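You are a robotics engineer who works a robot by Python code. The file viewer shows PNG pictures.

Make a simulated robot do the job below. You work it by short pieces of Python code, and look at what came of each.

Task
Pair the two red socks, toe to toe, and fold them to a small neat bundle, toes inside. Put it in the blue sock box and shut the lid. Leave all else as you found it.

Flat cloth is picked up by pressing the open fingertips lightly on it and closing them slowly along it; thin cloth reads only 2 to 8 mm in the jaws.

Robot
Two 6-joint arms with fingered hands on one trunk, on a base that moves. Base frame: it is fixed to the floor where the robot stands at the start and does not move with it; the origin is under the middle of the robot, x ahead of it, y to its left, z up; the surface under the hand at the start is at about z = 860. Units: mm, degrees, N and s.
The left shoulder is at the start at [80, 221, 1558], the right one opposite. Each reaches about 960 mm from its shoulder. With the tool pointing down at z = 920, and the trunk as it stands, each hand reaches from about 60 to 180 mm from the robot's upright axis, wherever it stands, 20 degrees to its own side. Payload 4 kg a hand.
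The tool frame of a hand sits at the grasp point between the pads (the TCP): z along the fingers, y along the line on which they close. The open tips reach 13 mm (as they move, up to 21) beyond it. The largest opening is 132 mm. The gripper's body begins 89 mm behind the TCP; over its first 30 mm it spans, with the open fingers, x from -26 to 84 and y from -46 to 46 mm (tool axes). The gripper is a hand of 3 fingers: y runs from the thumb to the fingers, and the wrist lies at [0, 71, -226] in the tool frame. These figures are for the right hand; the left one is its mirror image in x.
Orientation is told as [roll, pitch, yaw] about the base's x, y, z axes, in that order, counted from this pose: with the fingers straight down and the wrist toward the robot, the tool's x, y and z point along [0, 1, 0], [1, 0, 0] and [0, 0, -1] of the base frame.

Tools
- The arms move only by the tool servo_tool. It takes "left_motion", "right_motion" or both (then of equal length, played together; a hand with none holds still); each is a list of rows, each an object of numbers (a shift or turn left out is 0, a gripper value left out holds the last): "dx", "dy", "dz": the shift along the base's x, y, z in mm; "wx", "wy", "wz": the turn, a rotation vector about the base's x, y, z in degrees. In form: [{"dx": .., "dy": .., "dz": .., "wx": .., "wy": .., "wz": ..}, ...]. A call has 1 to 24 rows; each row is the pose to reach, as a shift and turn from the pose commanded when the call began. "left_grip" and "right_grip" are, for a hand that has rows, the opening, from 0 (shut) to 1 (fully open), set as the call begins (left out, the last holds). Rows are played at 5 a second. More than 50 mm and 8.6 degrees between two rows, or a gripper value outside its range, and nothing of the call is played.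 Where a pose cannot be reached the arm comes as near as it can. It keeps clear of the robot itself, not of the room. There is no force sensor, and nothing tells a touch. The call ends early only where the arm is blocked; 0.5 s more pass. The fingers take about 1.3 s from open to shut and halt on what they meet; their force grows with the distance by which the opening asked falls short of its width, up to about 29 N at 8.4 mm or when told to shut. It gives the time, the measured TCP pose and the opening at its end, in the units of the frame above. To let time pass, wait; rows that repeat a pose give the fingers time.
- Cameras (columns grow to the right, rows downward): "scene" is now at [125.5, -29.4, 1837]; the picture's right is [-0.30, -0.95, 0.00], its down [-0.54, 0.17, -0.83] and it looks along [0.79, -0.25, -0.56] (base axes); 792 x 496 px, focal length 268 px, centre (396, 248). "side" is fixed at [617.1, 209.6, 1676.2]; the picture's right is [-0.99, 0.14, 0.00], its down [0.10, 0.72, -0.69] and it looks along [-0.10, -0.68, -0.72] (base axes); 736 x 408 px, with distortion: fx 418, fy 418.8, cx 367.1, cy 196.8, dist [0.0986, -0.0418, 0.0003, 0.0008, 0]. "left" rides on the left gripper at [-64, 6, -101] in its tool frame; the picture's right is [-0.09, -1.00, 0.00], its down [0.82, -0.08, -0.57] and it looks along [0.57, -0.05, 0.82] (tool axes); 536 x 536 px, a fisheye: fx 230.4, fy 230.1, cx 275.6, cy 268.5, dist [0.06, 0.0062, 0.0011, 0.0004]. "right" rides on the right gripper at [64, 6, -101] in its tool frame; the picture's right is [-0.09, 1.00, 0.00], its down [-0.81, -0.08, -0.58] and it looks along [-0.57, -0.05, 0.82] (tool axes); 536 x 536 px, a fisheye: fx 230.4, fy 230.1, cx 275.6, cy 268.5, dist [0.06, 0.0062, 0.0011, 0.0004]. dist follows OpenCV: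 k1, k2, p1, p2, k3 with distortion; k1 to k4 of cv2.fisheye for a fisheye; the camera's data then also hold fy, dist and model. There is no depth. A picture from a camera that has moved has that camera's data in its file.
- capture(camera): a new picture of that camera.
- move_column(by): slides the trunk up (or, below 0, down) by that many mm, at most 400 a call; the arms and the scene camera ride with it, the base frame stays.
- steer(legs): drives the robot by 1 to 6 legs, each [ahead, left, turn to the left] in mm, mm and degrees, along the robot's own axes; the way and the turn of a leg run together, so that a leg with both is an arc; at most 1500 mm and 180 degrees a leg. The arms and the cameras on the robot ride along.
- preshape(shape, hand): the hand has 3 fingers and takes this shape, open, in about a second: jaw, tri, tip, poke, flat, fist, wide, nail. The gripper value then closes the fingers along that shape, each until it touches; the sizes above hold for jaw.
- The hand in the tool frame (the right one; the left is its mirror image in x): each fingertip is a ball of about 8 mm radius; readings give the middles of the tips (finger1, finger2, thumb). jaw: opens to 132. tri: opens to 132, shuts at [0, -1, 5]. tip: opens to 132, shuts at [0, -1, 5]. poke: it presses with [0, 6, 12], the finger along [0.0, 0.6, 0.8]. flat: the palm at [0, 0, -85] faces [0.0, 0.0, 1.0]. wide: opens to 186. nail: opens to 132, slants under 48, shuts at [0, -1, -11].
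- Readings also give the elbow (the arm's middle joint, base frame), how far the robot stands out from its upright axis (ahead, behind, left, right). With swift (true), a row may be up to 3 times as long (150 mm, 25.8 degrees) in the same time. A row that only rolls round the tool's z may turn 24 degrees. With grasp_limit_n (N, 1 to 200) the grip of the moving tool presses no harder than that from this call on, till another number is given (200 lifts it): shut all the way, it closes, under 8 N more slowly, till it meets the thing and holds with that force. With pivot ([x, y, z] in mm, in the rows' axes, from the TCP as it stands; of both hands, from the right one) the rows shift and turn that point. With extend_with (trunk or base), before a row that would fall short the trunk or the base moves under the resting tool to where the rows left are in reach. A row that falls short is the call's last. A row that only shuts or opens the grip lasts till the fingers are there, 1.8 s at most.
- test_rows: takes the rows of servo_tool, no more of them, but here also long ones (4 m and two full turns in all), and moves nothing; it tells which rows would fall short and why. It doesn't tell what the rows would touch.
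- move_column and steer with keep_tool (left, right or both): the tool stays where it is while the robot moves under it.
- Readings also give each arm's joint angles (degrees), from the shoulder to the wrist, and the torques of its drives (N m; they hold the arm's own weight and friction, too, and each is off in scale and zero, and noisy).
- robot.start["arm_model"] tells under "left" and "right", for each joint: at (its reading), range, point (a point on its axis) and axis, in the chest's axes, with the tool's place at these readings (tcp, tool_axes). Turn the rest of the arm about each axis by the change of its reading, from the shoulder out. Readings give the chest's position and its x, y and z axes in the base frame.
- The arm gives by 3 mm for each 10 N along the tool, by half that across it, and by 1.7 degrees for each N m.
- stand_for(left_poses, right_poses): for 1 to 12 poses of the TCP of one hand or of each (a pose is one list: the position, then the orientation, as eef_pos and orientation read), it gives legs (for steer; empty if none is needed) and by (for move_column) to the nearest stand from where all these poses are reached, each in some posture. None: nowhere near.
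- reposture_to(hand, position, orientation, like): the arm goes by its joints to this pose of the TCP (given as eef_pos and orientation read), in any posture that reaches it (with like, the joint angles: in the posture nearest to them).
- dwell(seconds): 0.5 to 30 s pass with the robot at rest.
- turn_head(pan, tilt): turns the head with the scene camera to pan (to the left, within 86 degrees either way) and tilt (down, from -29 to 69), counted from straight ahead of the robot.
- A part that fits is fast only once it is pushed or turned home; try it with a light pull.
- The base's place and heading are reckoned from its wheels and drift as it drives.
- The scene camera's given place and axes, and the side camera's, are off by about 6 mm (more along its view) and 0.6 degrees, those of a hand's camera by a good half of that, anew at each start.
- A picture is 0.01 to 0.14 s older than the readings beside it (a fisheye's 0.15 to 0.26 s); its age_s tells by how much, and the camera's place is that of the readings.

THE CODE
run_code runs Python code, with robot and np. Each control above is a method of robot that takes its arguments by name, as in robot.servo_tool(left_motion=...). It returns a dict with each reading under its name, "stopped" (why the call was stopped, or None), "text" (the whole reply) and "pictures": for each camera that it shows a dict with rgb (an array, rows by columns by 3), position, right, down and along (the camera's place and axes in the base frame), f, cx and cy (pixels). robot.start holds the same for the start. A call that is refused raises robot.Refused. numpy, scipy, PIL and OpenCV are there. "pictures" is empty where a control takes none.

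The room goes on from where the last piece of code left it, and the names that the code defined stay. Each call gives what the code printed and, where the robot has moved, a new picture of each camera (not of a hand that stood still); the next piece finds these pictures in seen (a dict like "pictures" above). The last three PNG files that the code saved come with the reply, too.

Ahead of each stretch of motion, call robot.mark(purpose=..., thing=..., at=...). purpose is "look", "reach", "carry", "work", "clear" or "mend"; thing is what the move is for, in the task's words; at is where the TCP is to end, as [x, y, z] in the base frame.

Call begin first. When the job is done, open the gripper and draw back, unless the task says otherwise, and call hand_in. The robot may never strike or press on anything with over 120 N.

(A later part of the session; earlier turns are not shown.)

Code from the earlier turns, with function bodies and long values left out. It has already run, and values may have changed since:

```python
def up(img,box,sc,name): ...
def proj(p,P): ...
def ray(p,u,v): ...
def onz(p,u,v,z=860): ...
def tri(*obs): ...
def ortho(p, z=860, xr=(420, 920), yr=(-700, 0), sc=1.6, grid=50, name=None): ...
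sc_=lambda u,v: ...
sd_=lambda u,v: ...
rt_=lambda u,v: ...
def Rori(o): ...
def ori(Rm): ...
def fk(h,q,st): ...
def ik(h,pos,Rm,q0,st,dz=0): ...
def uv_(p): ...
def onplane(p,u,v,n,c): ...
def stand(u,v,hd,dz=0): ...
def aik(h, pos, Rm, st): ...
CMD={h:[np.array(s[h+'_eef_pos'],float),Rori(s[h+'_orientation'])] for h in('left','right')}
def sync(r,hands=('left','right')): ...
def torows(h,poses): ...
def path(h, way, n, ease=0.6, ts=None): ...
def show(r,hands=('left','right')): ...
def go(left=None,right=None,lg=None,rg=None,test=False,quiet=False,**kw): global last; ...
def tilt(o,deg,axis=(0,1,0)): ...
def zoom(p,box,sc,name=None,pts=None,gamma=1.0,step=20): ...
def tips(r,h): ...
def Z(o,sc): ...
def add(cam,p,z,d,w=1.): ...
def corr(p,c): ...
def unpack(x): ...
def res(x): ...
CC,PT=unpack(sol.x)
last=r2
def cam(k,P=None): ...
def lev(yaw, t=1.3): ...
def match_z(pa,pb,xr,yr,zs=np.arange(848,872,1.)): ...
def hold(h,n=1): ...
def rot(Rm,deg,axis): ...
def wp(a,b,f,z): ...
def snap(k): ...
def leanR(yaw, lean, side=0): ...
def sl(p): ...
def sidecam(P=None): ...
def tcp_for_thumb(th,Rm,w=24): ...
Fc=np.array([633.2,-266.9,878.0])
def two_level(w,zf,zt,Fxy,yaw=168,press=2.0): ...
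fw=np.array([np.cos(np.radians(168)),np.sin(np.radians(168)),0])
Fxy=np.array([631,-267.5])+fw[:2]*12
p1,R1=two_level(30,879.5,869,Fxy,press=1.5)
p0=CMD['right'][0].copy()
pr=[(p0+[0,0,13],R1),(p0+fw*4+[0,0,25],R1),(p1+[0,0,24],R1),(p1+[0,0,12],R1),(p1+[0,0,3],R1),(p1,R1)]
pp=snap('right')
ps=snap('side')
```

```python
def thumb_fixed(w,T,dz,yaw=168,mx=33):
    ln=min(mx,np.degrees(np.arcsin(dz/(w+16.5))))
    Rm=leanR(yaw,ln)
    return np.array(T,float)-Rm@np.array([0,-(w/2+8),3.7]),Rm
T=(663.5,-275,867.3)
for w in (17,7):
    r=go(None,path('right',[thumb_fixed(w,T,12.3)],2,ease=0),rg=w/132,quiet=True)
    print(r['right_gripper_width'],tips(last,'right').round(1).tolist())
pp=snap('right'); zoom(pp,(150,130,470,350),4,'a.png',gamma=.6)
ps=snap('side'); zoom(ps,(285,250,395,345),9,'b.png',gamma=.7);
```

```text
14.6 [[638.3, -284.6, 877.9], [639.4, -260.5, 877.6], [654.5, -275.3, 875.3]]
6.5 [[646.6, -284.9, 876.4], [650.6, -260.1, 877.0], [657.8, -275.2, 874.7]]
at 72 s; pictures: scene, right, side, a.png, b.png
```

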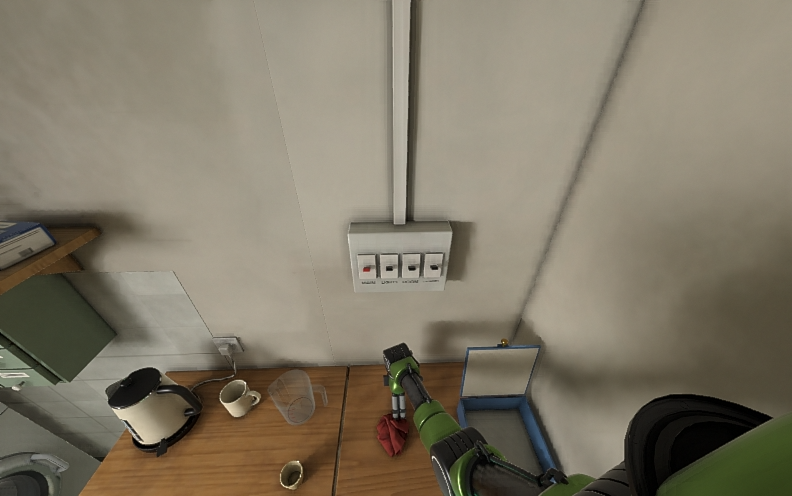

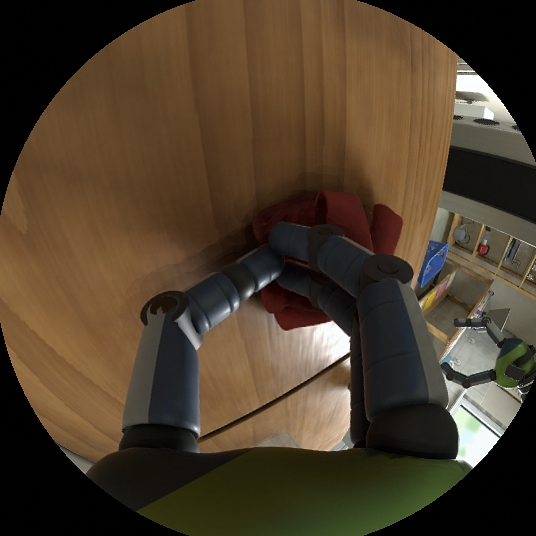

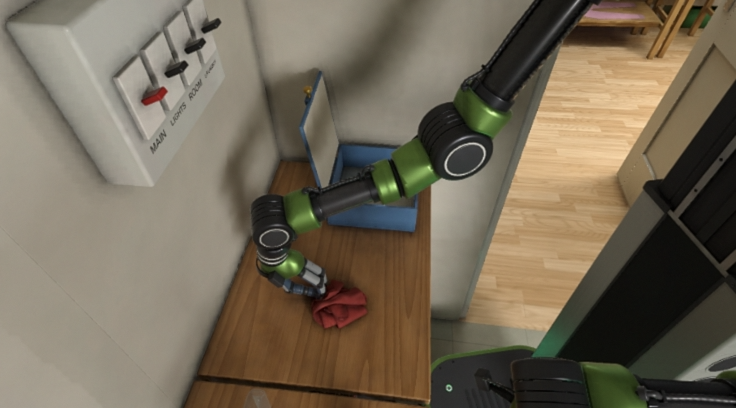

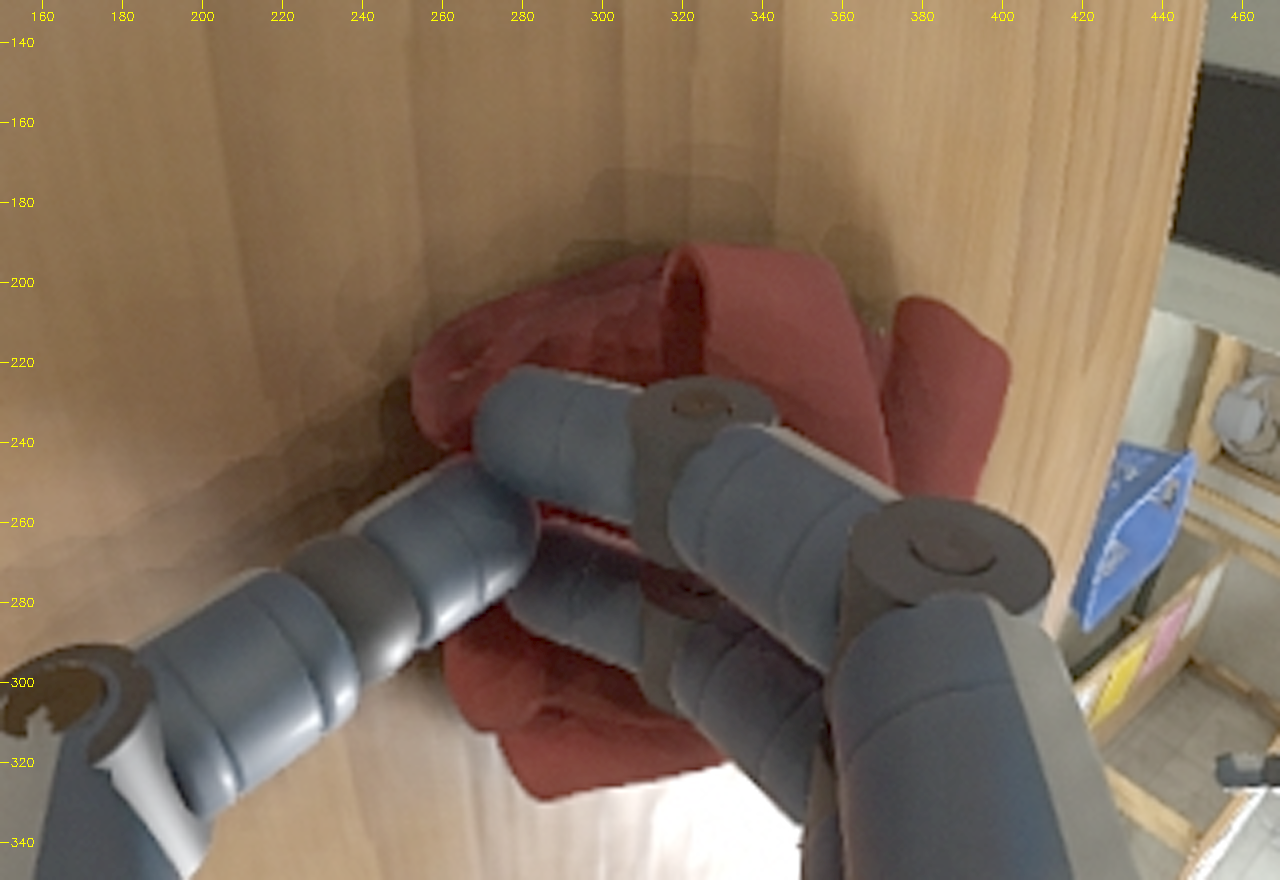

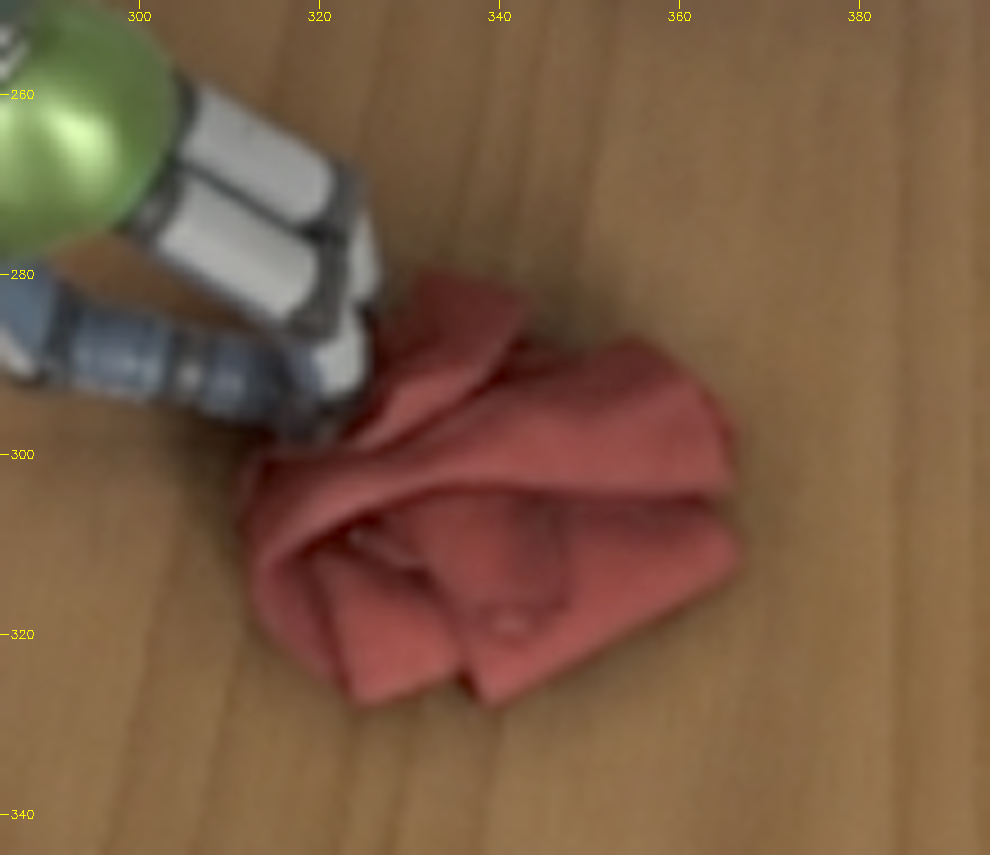

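```python
p0=CMD['right'][0].copy()
pr=[(p0+[0,0,4],CMD['right'][1])]+path('right',[(p0+[-6,2,45],leanR(165,14))],5)
r=go(None,pr,rg=0,grasp_limit_n=18)
pp=snap('right'); zoom(pp,(170,130,490,350),4,'a.png',gamma=.6)
ps=snap('side'); zoom(ps,(285,250,395,345),9,'b.png',gamma=.7)
pc=snap('scene'); zoom(pc,(355,395,435,475),10,'c.png',gamma=.7);
```

```text
t 73.2 stopped None
right [ 648.2 -271.6  920.5] [ -0.3 -14.1 165. ] w 2.3 | cmd [ 649.8 -271.4  921.5] [ -0. -14. 165.]
   tips [[12.4, 3.3, 1.9], [-12.2, 5.9, 3.6], [-0.2, -1.2, -0.4]] q [-7.9, 6.5, 0.0, 84.3, -10.7, -66.9, -154.4] tq [1.37, 10.08, -1.09, 8.69, 0.03, 0.19, 0.06]
at 74 s; pictures: scene, right, side, a.png, b.png, c.png
```

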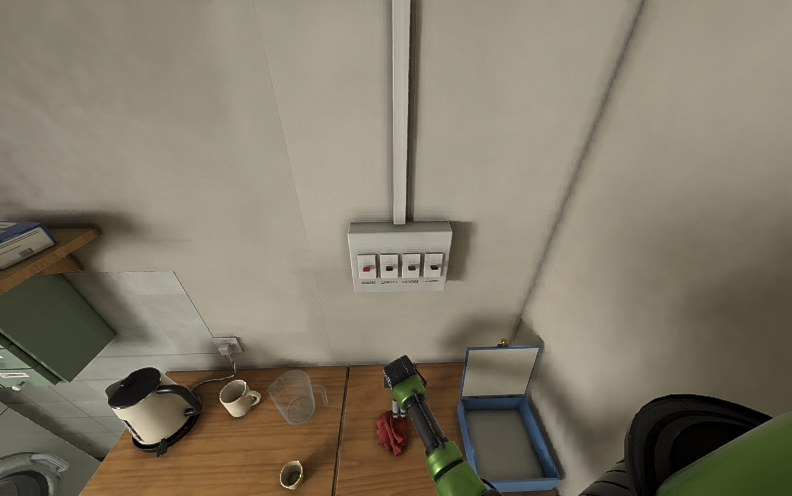

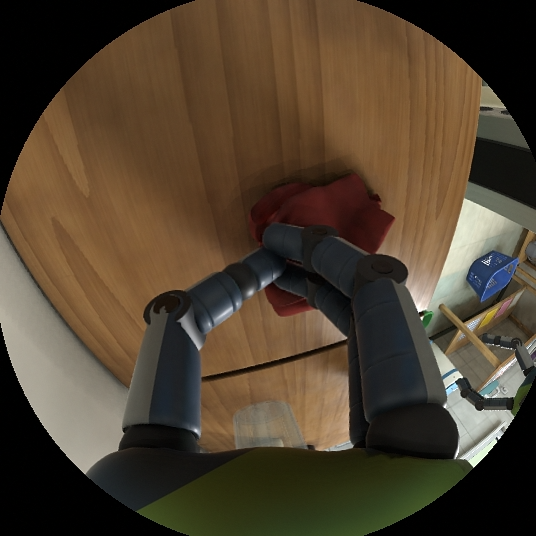

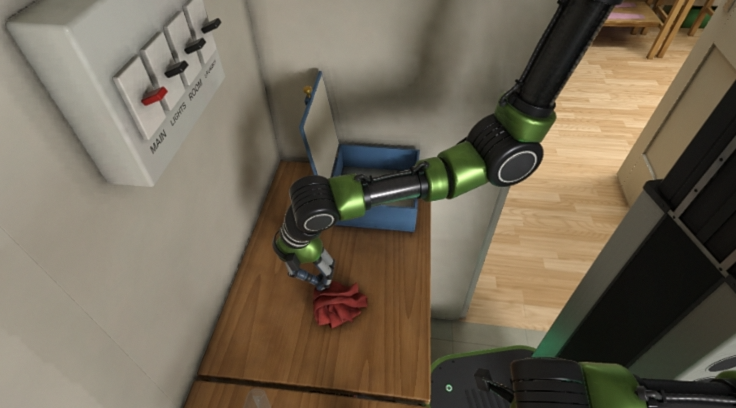

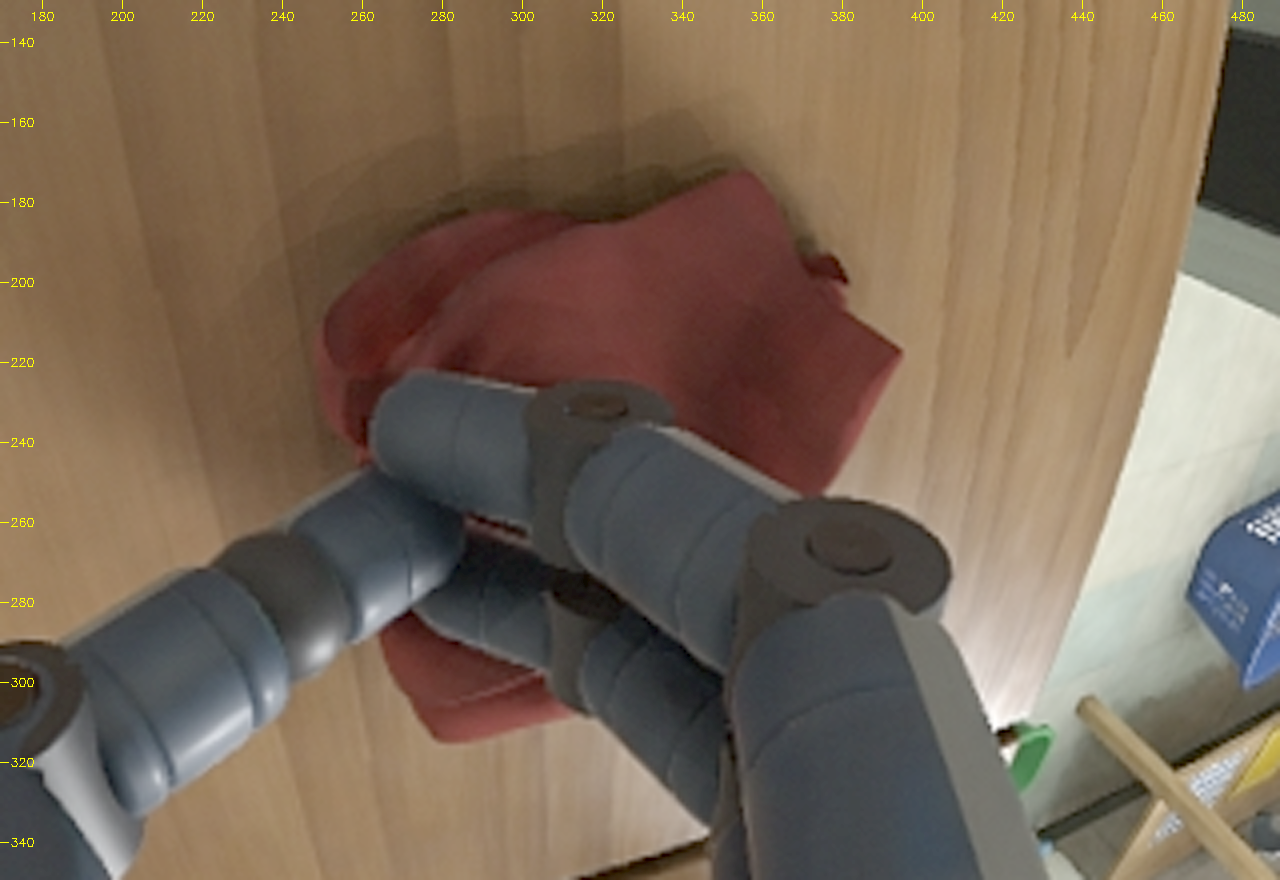

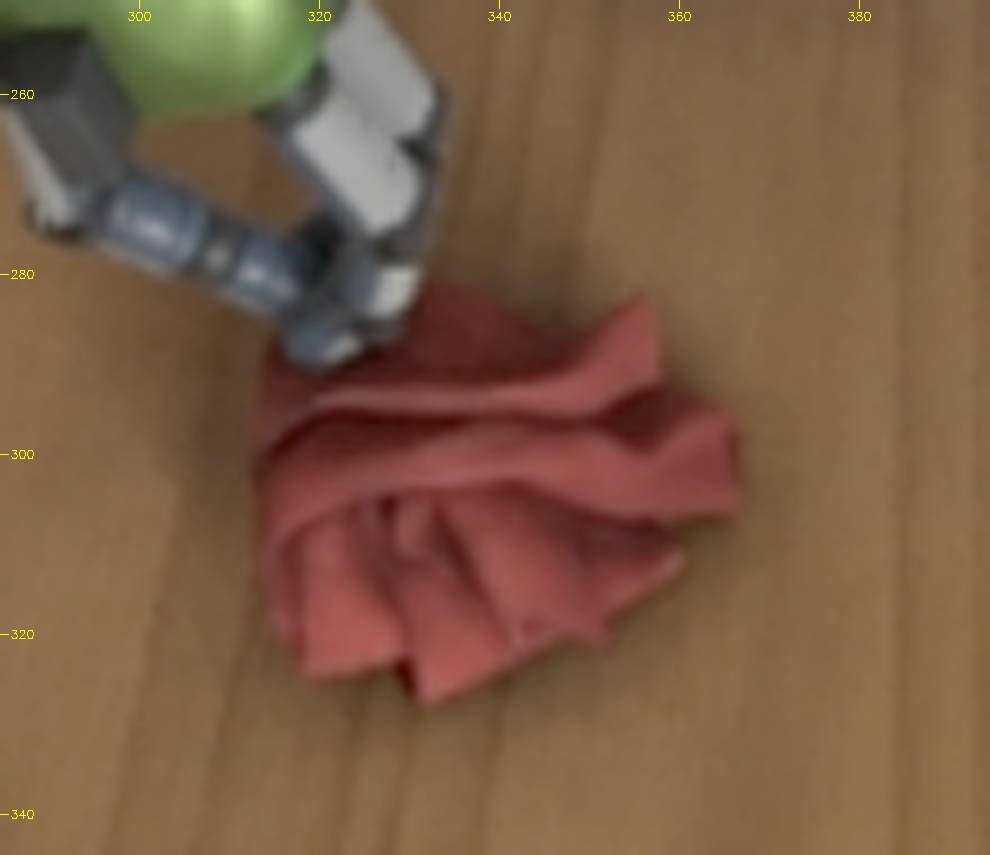

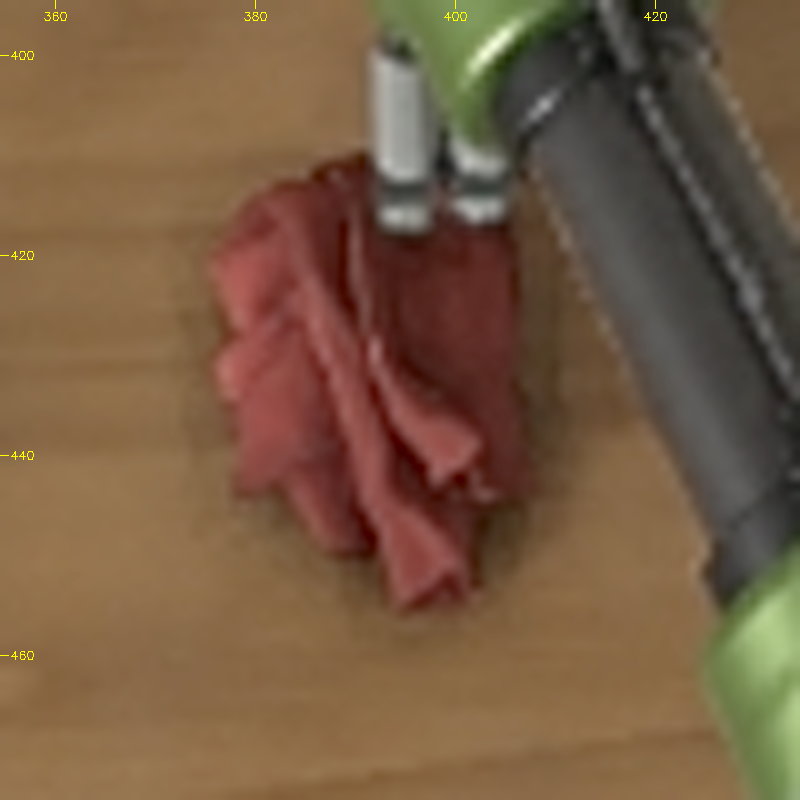

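```python
robot.mark(purpose='mend',thing='cuffs of the red socks',at=[580,-260,885])
pr=path('right',[((600,-262,955),leanR(168,2))],6)
r=go(None,pr,rg=32/132,grasp_limit_n=200)
pp=snap('right'); zoom(pp,(170,120,420,300),5,'a.png',gamma=.6)
ps=snap('side'); zoom(ps,(285,250,395,345),9,'b.png',gamma=.7)
ortho(corr(pp,CC['right']),z=880,xr=(510,690),yr=(-340,-160),sc=5,grid=20,name='c.png');
```

```text
t 75.8 stopped None
right [ 600.7 -263.1  955.1] [ -0.1  -1.9 168.1] w 32.8 | cmd [ 600. -262.  955.] [  0.  -2. 168.]
   tips [[11.5, 24.1, 5.5], [-11.5, 24.1, 5.1], [-0.4, -24.1, 3.8]] q [-13.4, -7.8, 0.0, 104.2, -17.7, -62.2, -150.6] tq [0.05, 5.87, -1.48, 8.37, -0.22, 0.35, 0.13]
at 76 s; pictures: scene, right, side, a.png, b.png, c.png
```

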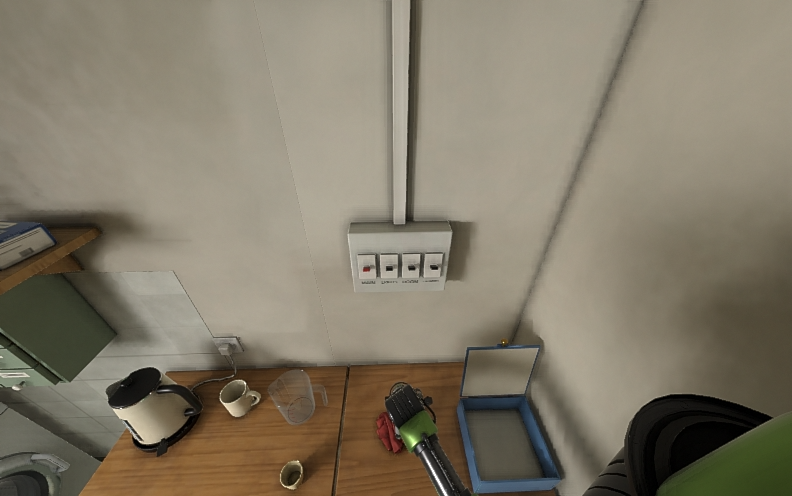

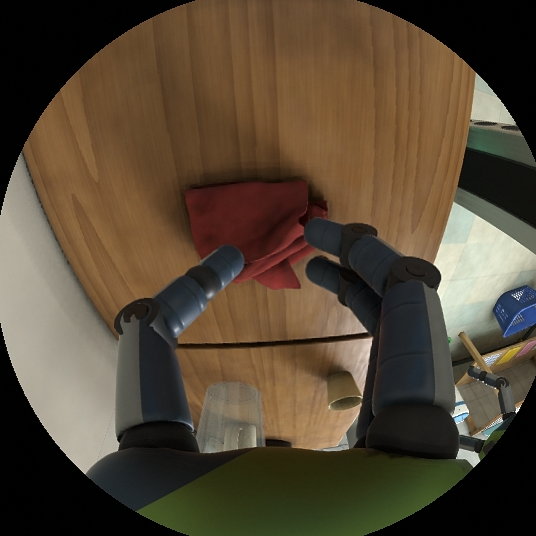

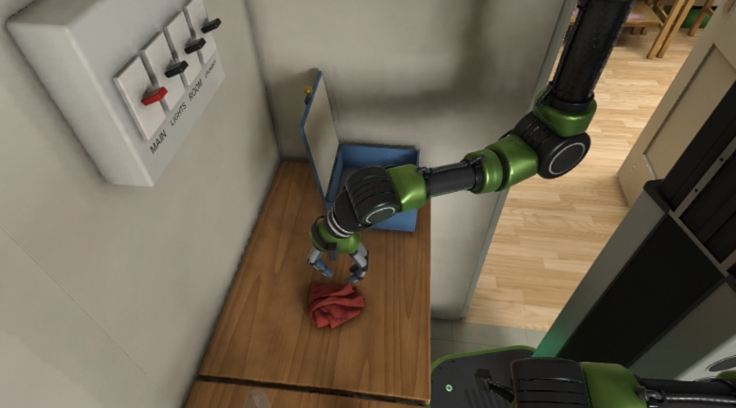

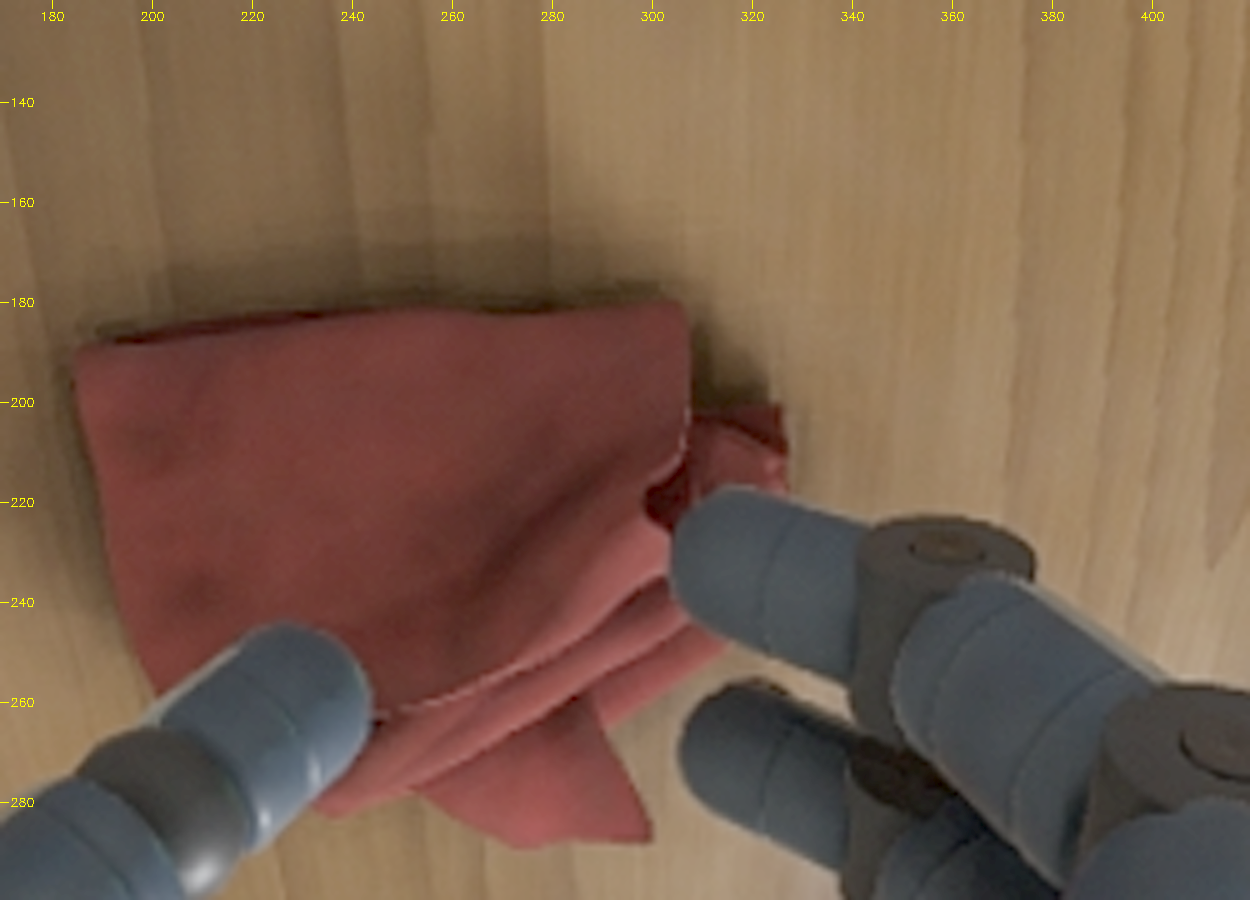

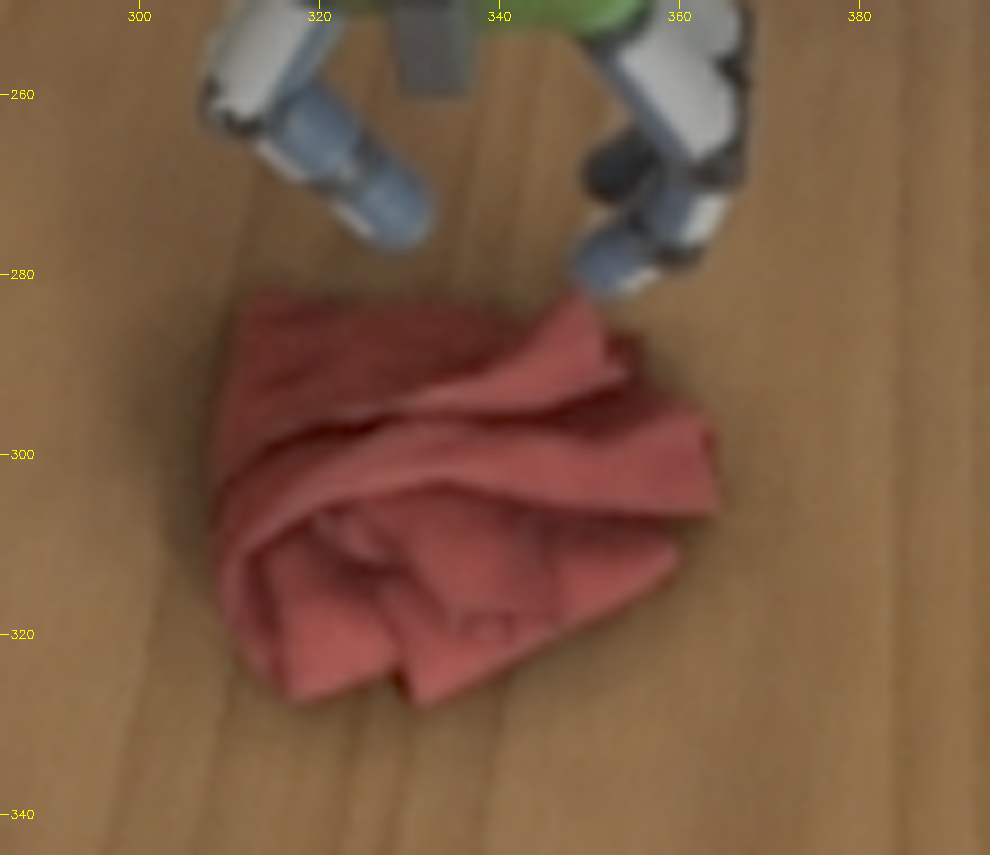

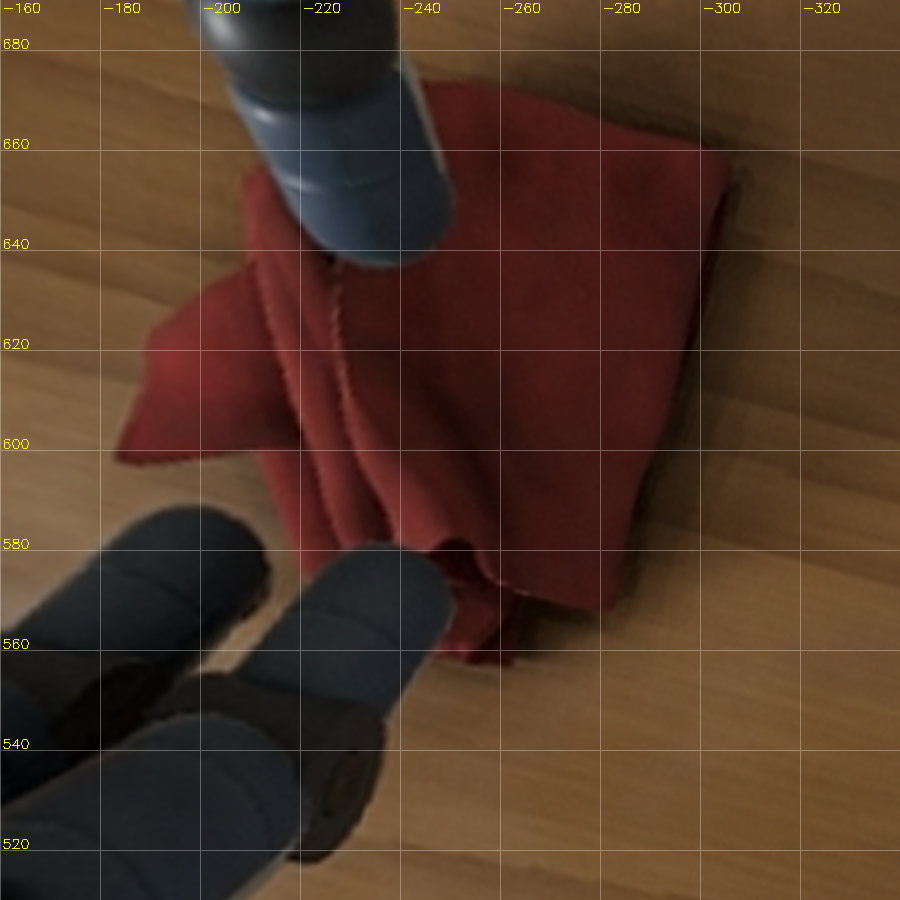

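```python
P10={k:dict(v) for k,v in seen.items()}
cr,cs=cam('right'),sidecam()
zr=Z((170,120),5); zs=Z((285,250),9)
for n,a,b in [('A outer corner',(683,305),(637,335)),('A inner top',(650,487),(590,297)),('B end outer',(780,405),(700,412)),('fold2 outer',(77,348),(245,293)),('B toe tip',(651,840),(555,620)),('B toe/edge',(577,697),(545,520))]:
    print(n,tri((cr,*zr(*a)),(cs,*zs(*b))))
for n,b,z in [('fold1 outer',(680,555),864),('fold1 inner',(420,705),864),('B corner',(295,698),864),('B end inner',(716,510),878),('B crest',(560,505),885),('B crest',(560,505),895)]: print(n,onz(cs,*zs(*b),z))
for z in (880,890,900): print(z,onz(cr,*zr(577,697),z),onz(cr,*zr(680,630),z))
```

```text
A outer corner (array([ 568.6, -277.9,  865.3]), [2.0, 2.0])
A inner top (array([ 581.7, -265.2,  905. ]), [0.8, 0.8])
B end outer (array([ 556.3, -255.7,  863.8]), [1.8, 1.8])
fold2 outer (array([ 664.9, -304.4,  863.9]), [0.4, 0.4])
B toe tip (array([ 598.2, -192.9,  891. ]), [1.0, 1.0])
B toe/edge (array([ 600.5, -221.9,  883.5]), [1.8, 1.8])
fold1 outer [ 567.9 -219.   864. ]
fold1 inner [ 631.2 -191.2  864. ]
B corner [ 659.2 -197.1  864. ]
B end inner [ 558.9 -221.4  878. ]
B crest [ 594.9 -224.1  885. ]
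B crest [ 595.1 -218.5  895. ]
880 [ 602.7 -219.9  880. ] [ 582.  -227.4  880. ]
890 [ 601.6 -226.2  890. ] [ 582.1 -233.2  890. ]
900 [ 600.5 -232.4  900. ] [ 582.2 -239.   900. ]
at 76 s; pictures: none, as the robot has not moved
```

```python
Rg=leanR(113,0,20)
cd=np.array([np.cos(np.radians(113)),np.sin(np.radians(113)),0])
PP=np.array([582,-263,879.0])          # where the tips are to meet
start=PP+cd*8-Rg@np.array([0,0,4.5])
print(start+np.array([[12,46,5],[-12,46,5],[0,-47,3.7]])@Rg.T)
pr=path('right',[(start+[-6,-2,42],leanR(120,0,17)),(start,Rg)],12,ts=[0,.7,1])
for k in (5,11):
    q,D,pts=aik('right',*pr[k],last);print(q,round(D),pts[5])
r=go(None,pr,rg=76/132)
print(tips(last,'right'))
pp=snap('right'); zoom(pp,(130,150,430,370),4,'a.png',gamma=.6)
ps=snap('side'); zoom(ps,(285,250,405,345),8,'b.png',gamma=.7);
```

```text
[[ 550.7 -217.6  874.4]
 [ 571.4 -208.8  882.6]
 [ 597.  -299.   879.8]]
[ -17.7  -13.7    0.   105.3  -34.6  -66.2 -104.3] 496 [ 488.4 -239.  1157.7]
[-21.5 -12.6   0.   93.8 -43.5 -67.7 -71.5] 546 [ 478.9 -222.1 1095.1]
t 78.6 stopped None
right [ 579.7 -258.5  882.6] [-20.1   0.  113.1] w 75.6 | cmd [ 577.5 -256.2  883.2] [-20.   0. 113.]
   tips [[12.0, 45.8, 5.5], [-12.0, 46.1, 5.5], [-0.5, -46.7, 4.2]] q [-21.7, -13.0, 0.0, 94.1, -43.7, -67.5, -71.1] tq [1.22, 3.55, -1.15, 7.5, -0.53, 0.14, 0.24]
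[[ 553.1 -220.1  873.3]
 [ 573.7 -210.9  881.6]
 [ 599.8 -300.7  878.8]]
at 79 s; pictures: scene, right, side, a.png, b.png
```

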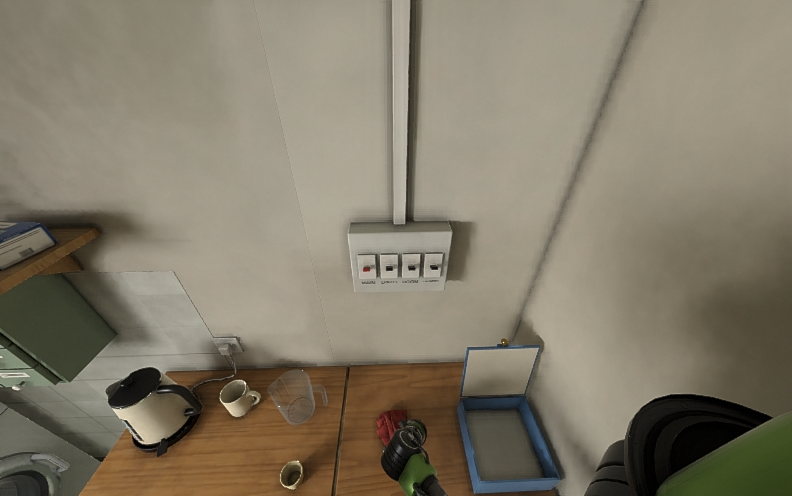

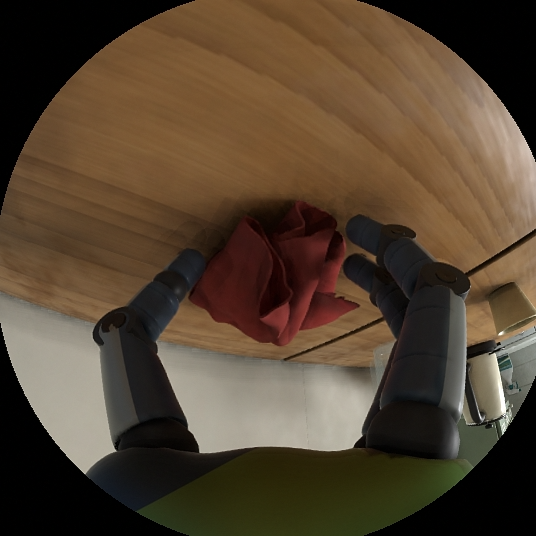

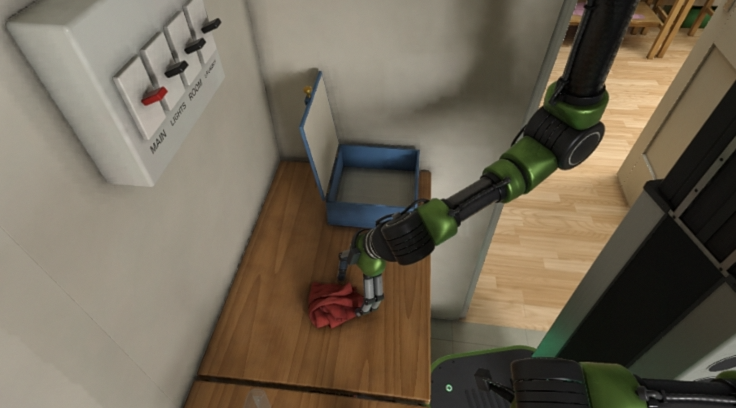

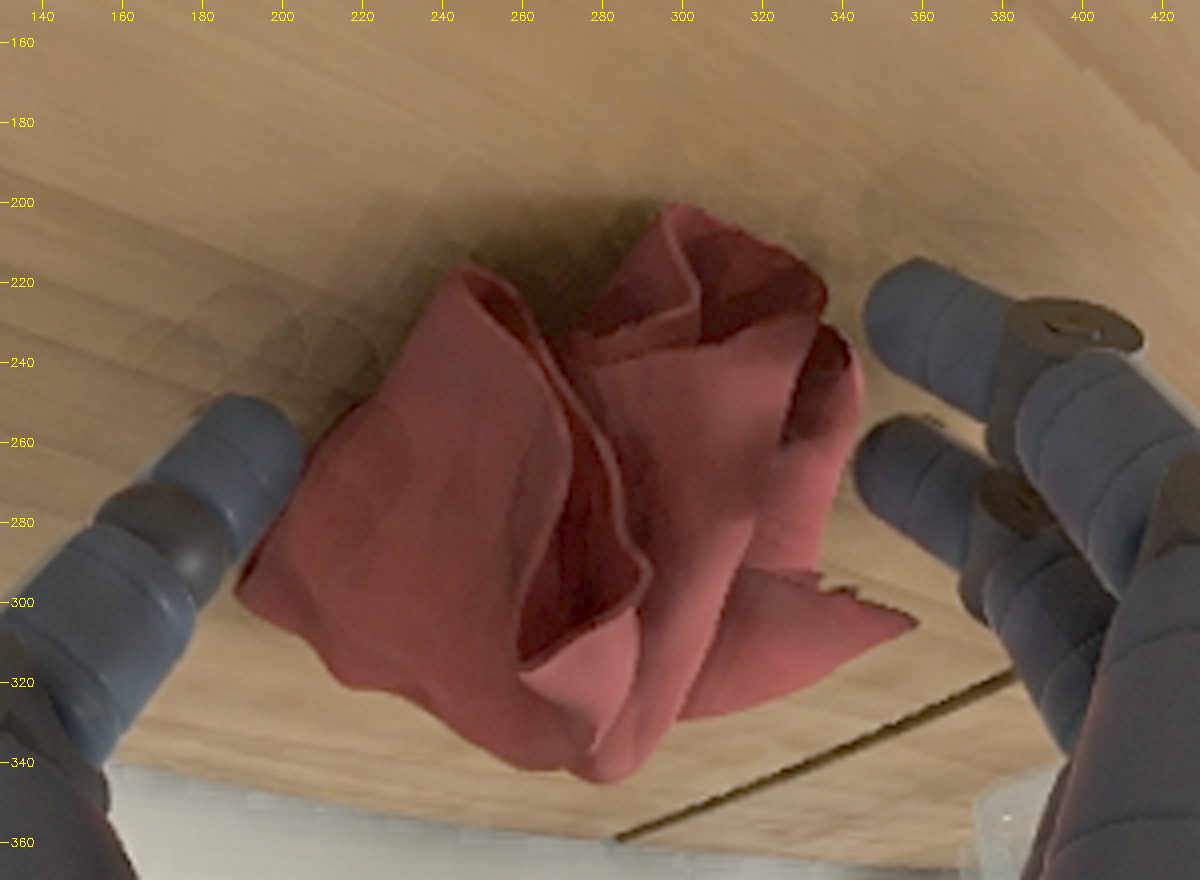

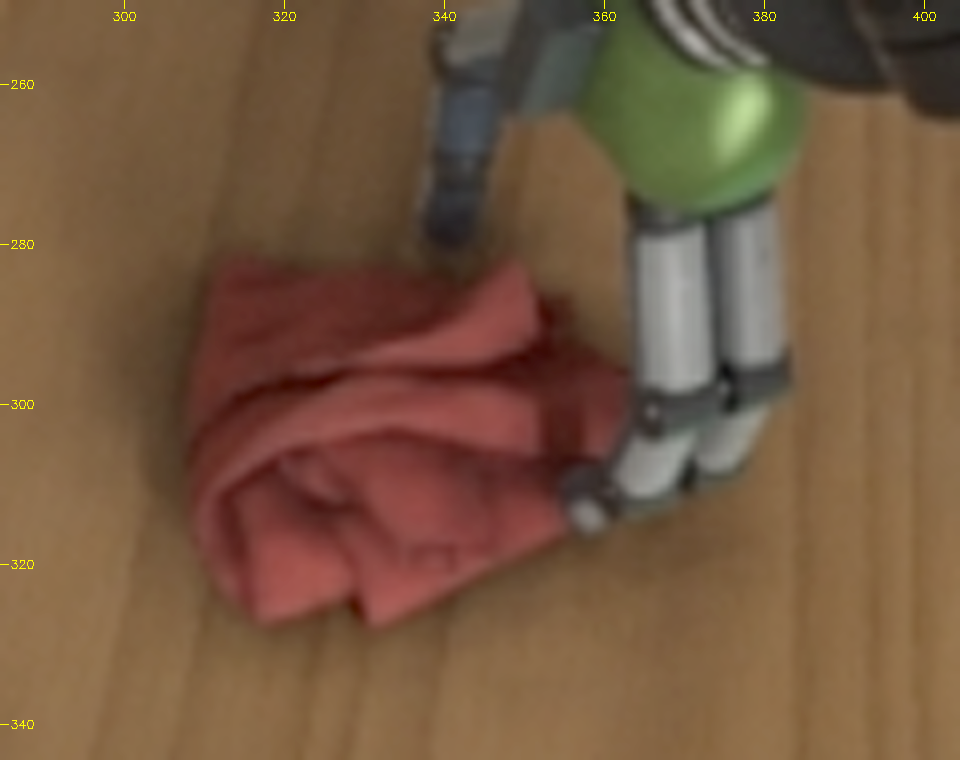

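```python
p0=CMD['right'][0].copy(); Rg2=leanR(113,0,28)
pr=[(p0+[0,0,3],leanR(113,0,24)),(p0+[0,0,4.5],Rg2)]
go(None,pr,quiet=True)
p0=CMD['right'][0].copy()
pr=[(p0-cd*min(6,0.5*i)+np.array([0.92,0.39,0])*min(2,.2*i),Rg2) for i in range(1,17)]
r=go(None,pr,rg=0,grasp_limit_n=7.9)
print(tips(last,'right'))
pp=snap('right'); zoom(pp,(130,150,430,370),4,'a.png',gamma=.6)
ps=snap('side'); zoom(ps,(285,250,405,345),8,'b.png',gamma=.7);
```

```text
t 85.5 stopped None
right [ 582.1 -263.   887.5] [-28.    0.2 113. ] w 0.0 | cmd [ 581.6 -261.   887.7] [-28.   0. 113.]
   tips [[11.9, 4.7, 6.8], [-12.3, 6.7, 6.0], [0.4, -13.0, 5.1]] q [-20.7, -16.8, 0.0, 95.8, -47.0, -59.8, -63.8] tq [0.72, 2.8, -1.17, 7.93, -0.46, 0.09, 0.29]
[[ 573.5 -261.6  875.9]
 [ 592.1 -251.5  888. ]
 [ 589.1 -274.2  882.9]]
at 86 s; pictures: scene, right, side, a.png, b.png
```

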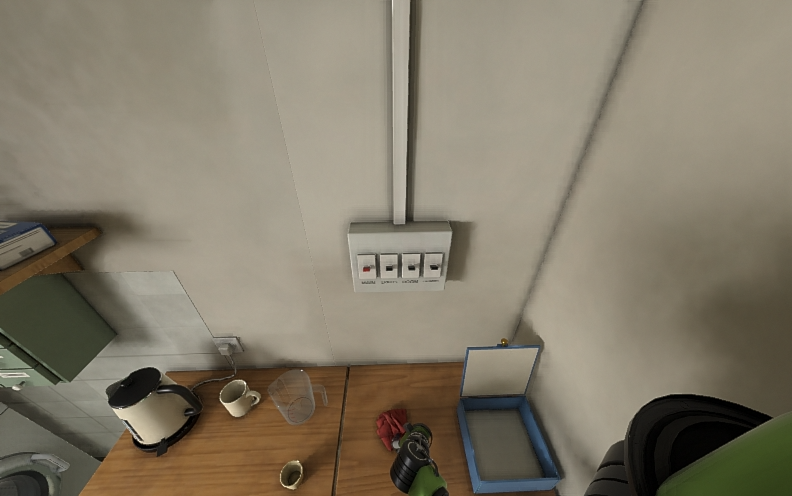

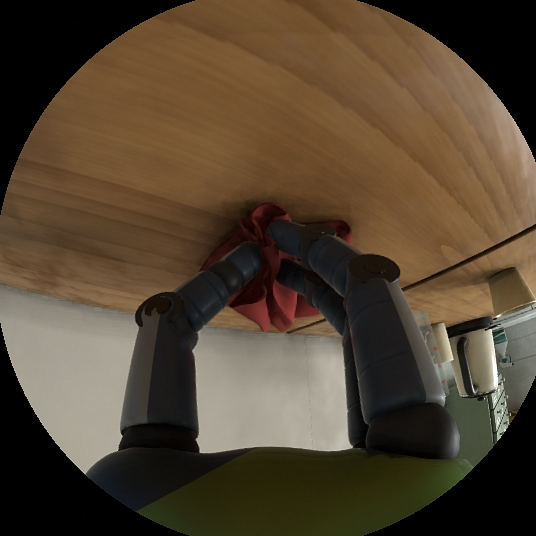

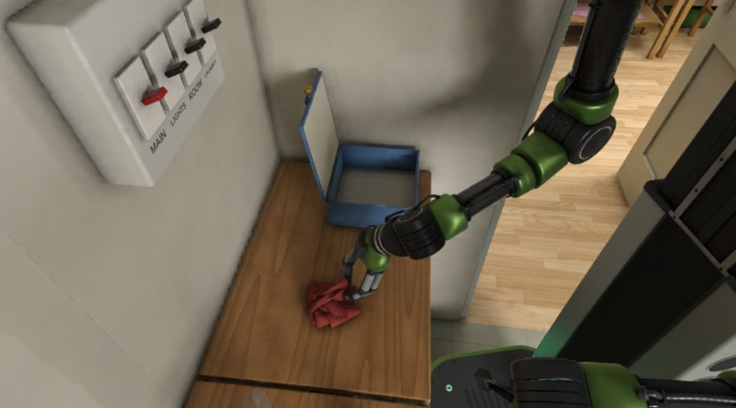

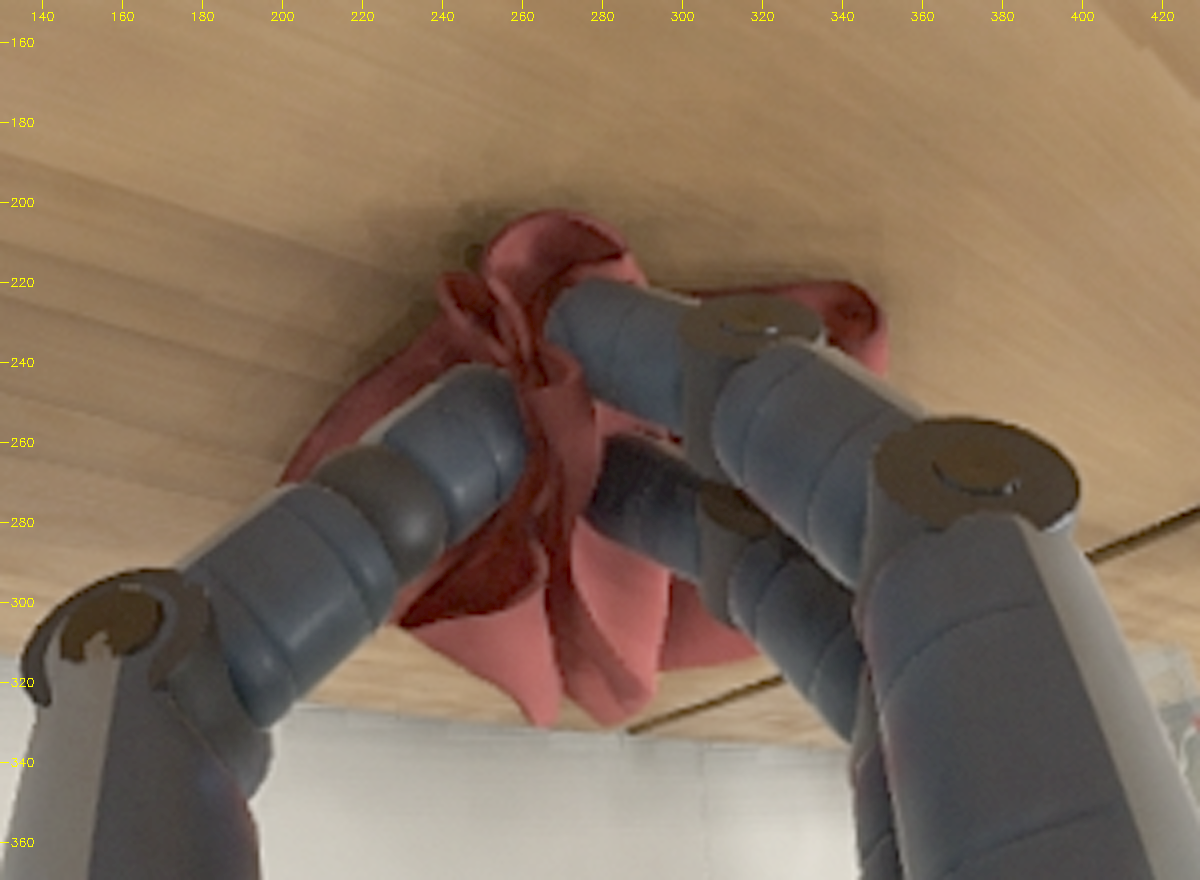

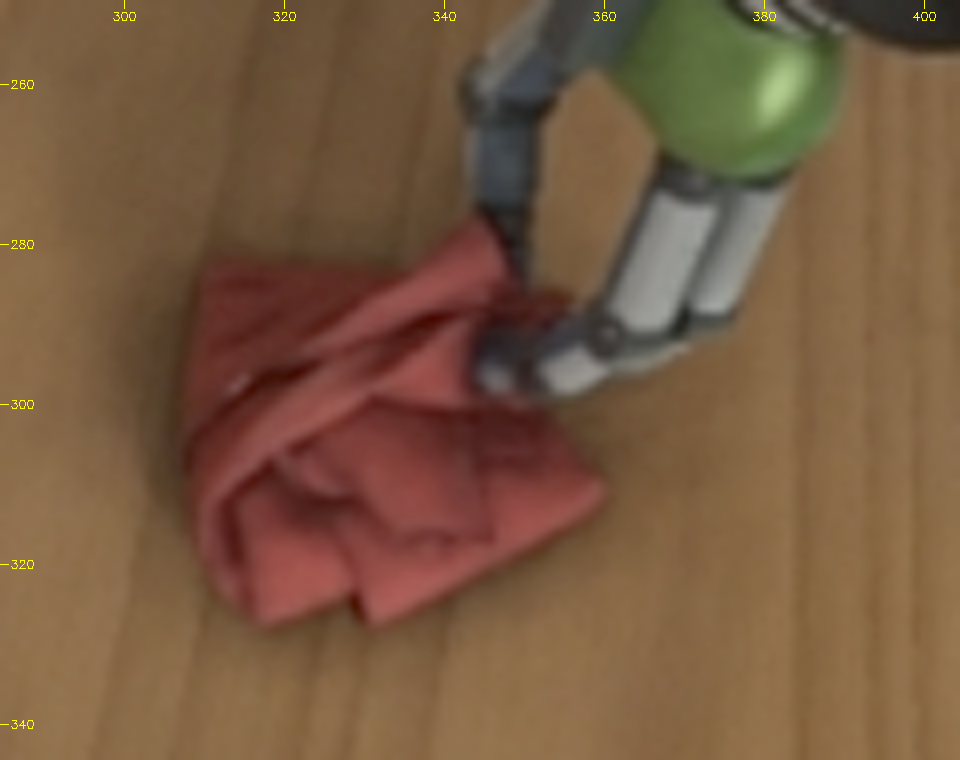

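```python
for pos in [(630,-250,1060),(620,-220,1190)]:
  for yaw,ln,sd in [(113,0,0),(113,-25,0),(135,-20,0),(135,-20,-20),(150,-20,-20),(150,-35,-20),(165,-20,-30),(165,0,-40)]:
    q,D,pts=aik('right',pos,leanR(yaw,ln,sd),last);print(pos,(yaw,ln,sd),q,round(D),pts[3].round(),pts[5].round())
```

```text
(630, -250, 1060) (113, 0, 0) [ -19.9    7.2    0.   104.8  -41.6 -105.2 -106.5] 498 [ 292. -301. 1192.] [ 602. -185. 1285.]
(630, -250, 1060) (113, -25, 0) [ -32.     6.4    0.    97.1  -67.1 -104.2  -98.6] 532 [ 280. -287. 1190.] [ 568. -104. 1234.]
(630, -250, 1060) (135, -20, 0) [ -29.3   -1.8    0.   108.9  -56.8  -86.  -112.4] 479 [ 235. -317. 1183.] [ 529. -149. 1248.]
(630, -250, 1060) (135, -20, -20) [ -31.6    7.2    0.    96.4  -62.2  -94.9 -125.8] 535 [ 285. -285. 1192.] [ 574. -104. 1236.]
(630, -250, 1060) (150, -20, -20) [ -32.     1.1    0.   103.7  -58.4  -83.2 -133.8] 503 [ 251. -306. 1185.] [ 538. -123. 1236.]
(630, -250, 1060) (150, -35, -20) [ -37.1   -4.4    0.   102.8  -72.9  -75.7 -123.4] 507 [ 220. -324. 1182.] [ 493. -115. 1195.]
(630, -250, 1060) (165, -20, -30) [ -33.9   -2.     0.   104.8  -58.2  -74.5 -146.7] 498 [ 234. -316. 1183.] [ 516. -123. 1222.]
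(630, -250, 1060) (165, 0, -40) [ -31.1   11.4    0.    90.4  -53.6  -92.3 -155.7] 560 [ 308. -272. 1199.] [ 599.  -92. 1232.]
(620, -220, 1190) (113, 0, 0) [ -24.2   16.3    0.   116.5  -49.4 -122.5 -119.9] 443 [ 342. -271. 1210.] [ 592. -155. 1415.]
(620, -220, 1190) (113, -25, 0) [ -36.1   13.7    0.   110.4  -75.2 -114.5 -117.9] 472 [ 314. -255. 1204.] [ 558.  -74. 1364.]
(620, -220, 1190) (135, -20, 0) [ -34.1    6.8    0.   122.2  -60.1 -101.3 -128.9] 414 [ 281. -283. 1191.] [ 518. -119. 1377.]
(620, -220, 1190) (135, -20, -20) [ -35.6   14.5    0.   109.6  -67.2 -107.1 -142.9] 476 [ 318. -253. 1205.] [ 564.  -73. 1366.]
(620, -220, 1190) (150, -20, -20) [ -36.4    9.     0.   117.2  -60.5  -97.6 -150. ] 439 [ 290. -272. 1194.] [ 528.  -93. 1366.]
(620, -220, 1190) (150, -35, -20) [ -41.8    1.9    0.   118.3  -71.4  -86.7 -143. ] 434 [ 250. -296. 1185.] [ 483.  -84. 1325.]
(620, -220, 1190) (165, -20, -30) [ -38.5    5.5    0.   119.   -57.8  -89.7 -162.9] 430 [ 270. -284. 1189.] [ 506.  -93. 1352.]
(620, -220, 1190) (165, 0, -40) [ -34.9   17.9    0.   103.8  -57.4 -106.6 -170.2] 503 [ 336. -242. 1214.] [ 589.  -62. 1362.]
at 86 s; pictures: none, as the robot has not moved
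```

```python
robot.mark(purpose='mend',thing='red socks, to lay them flat again',at=[615,-225,1195])
pr=path('right',[((600,-266,935),leanR(118,-6,17)),((635,-262,1000),leanR(128,-14,3)),((630,-245,1090),leanR(140,-21,-8)),((615,-225,1195),leanR(150,-25,-15))],16)
r=go(None,pr,rg=0,grasp_limit_n=22)
robot.dwell(seconds=1.0)
ps=snap('side'); zoom(ps,(230,140,450,380),4.5,'b.png',gamma=.7);
pp=snap('right'); zoom(pp,(130,130,450,400),3.5,'a.png',gamma=.6);
```

```text
t 89.2 stopped None
right [ 614.  -227.1 1194.1] [ 16.4  24.  156.8] w 0.0 | cmd [ 615. -225. 1195.] [ 16.5  24.1 156.9]
   tips [[11.0, 4.4, 5.8], [-12.0, 4.2, 5.2], [-0.5, -12.6, 4.3]] q [-37.8, 3.9, 0.0, 123.2, -62.1, -93.5, -145.8] tq [0.42, 8.2, -0.92, 7.4, -0.72, 0.51, 0.07]
at 90 s; pictures: scene, right, side, b.png, a.png
```

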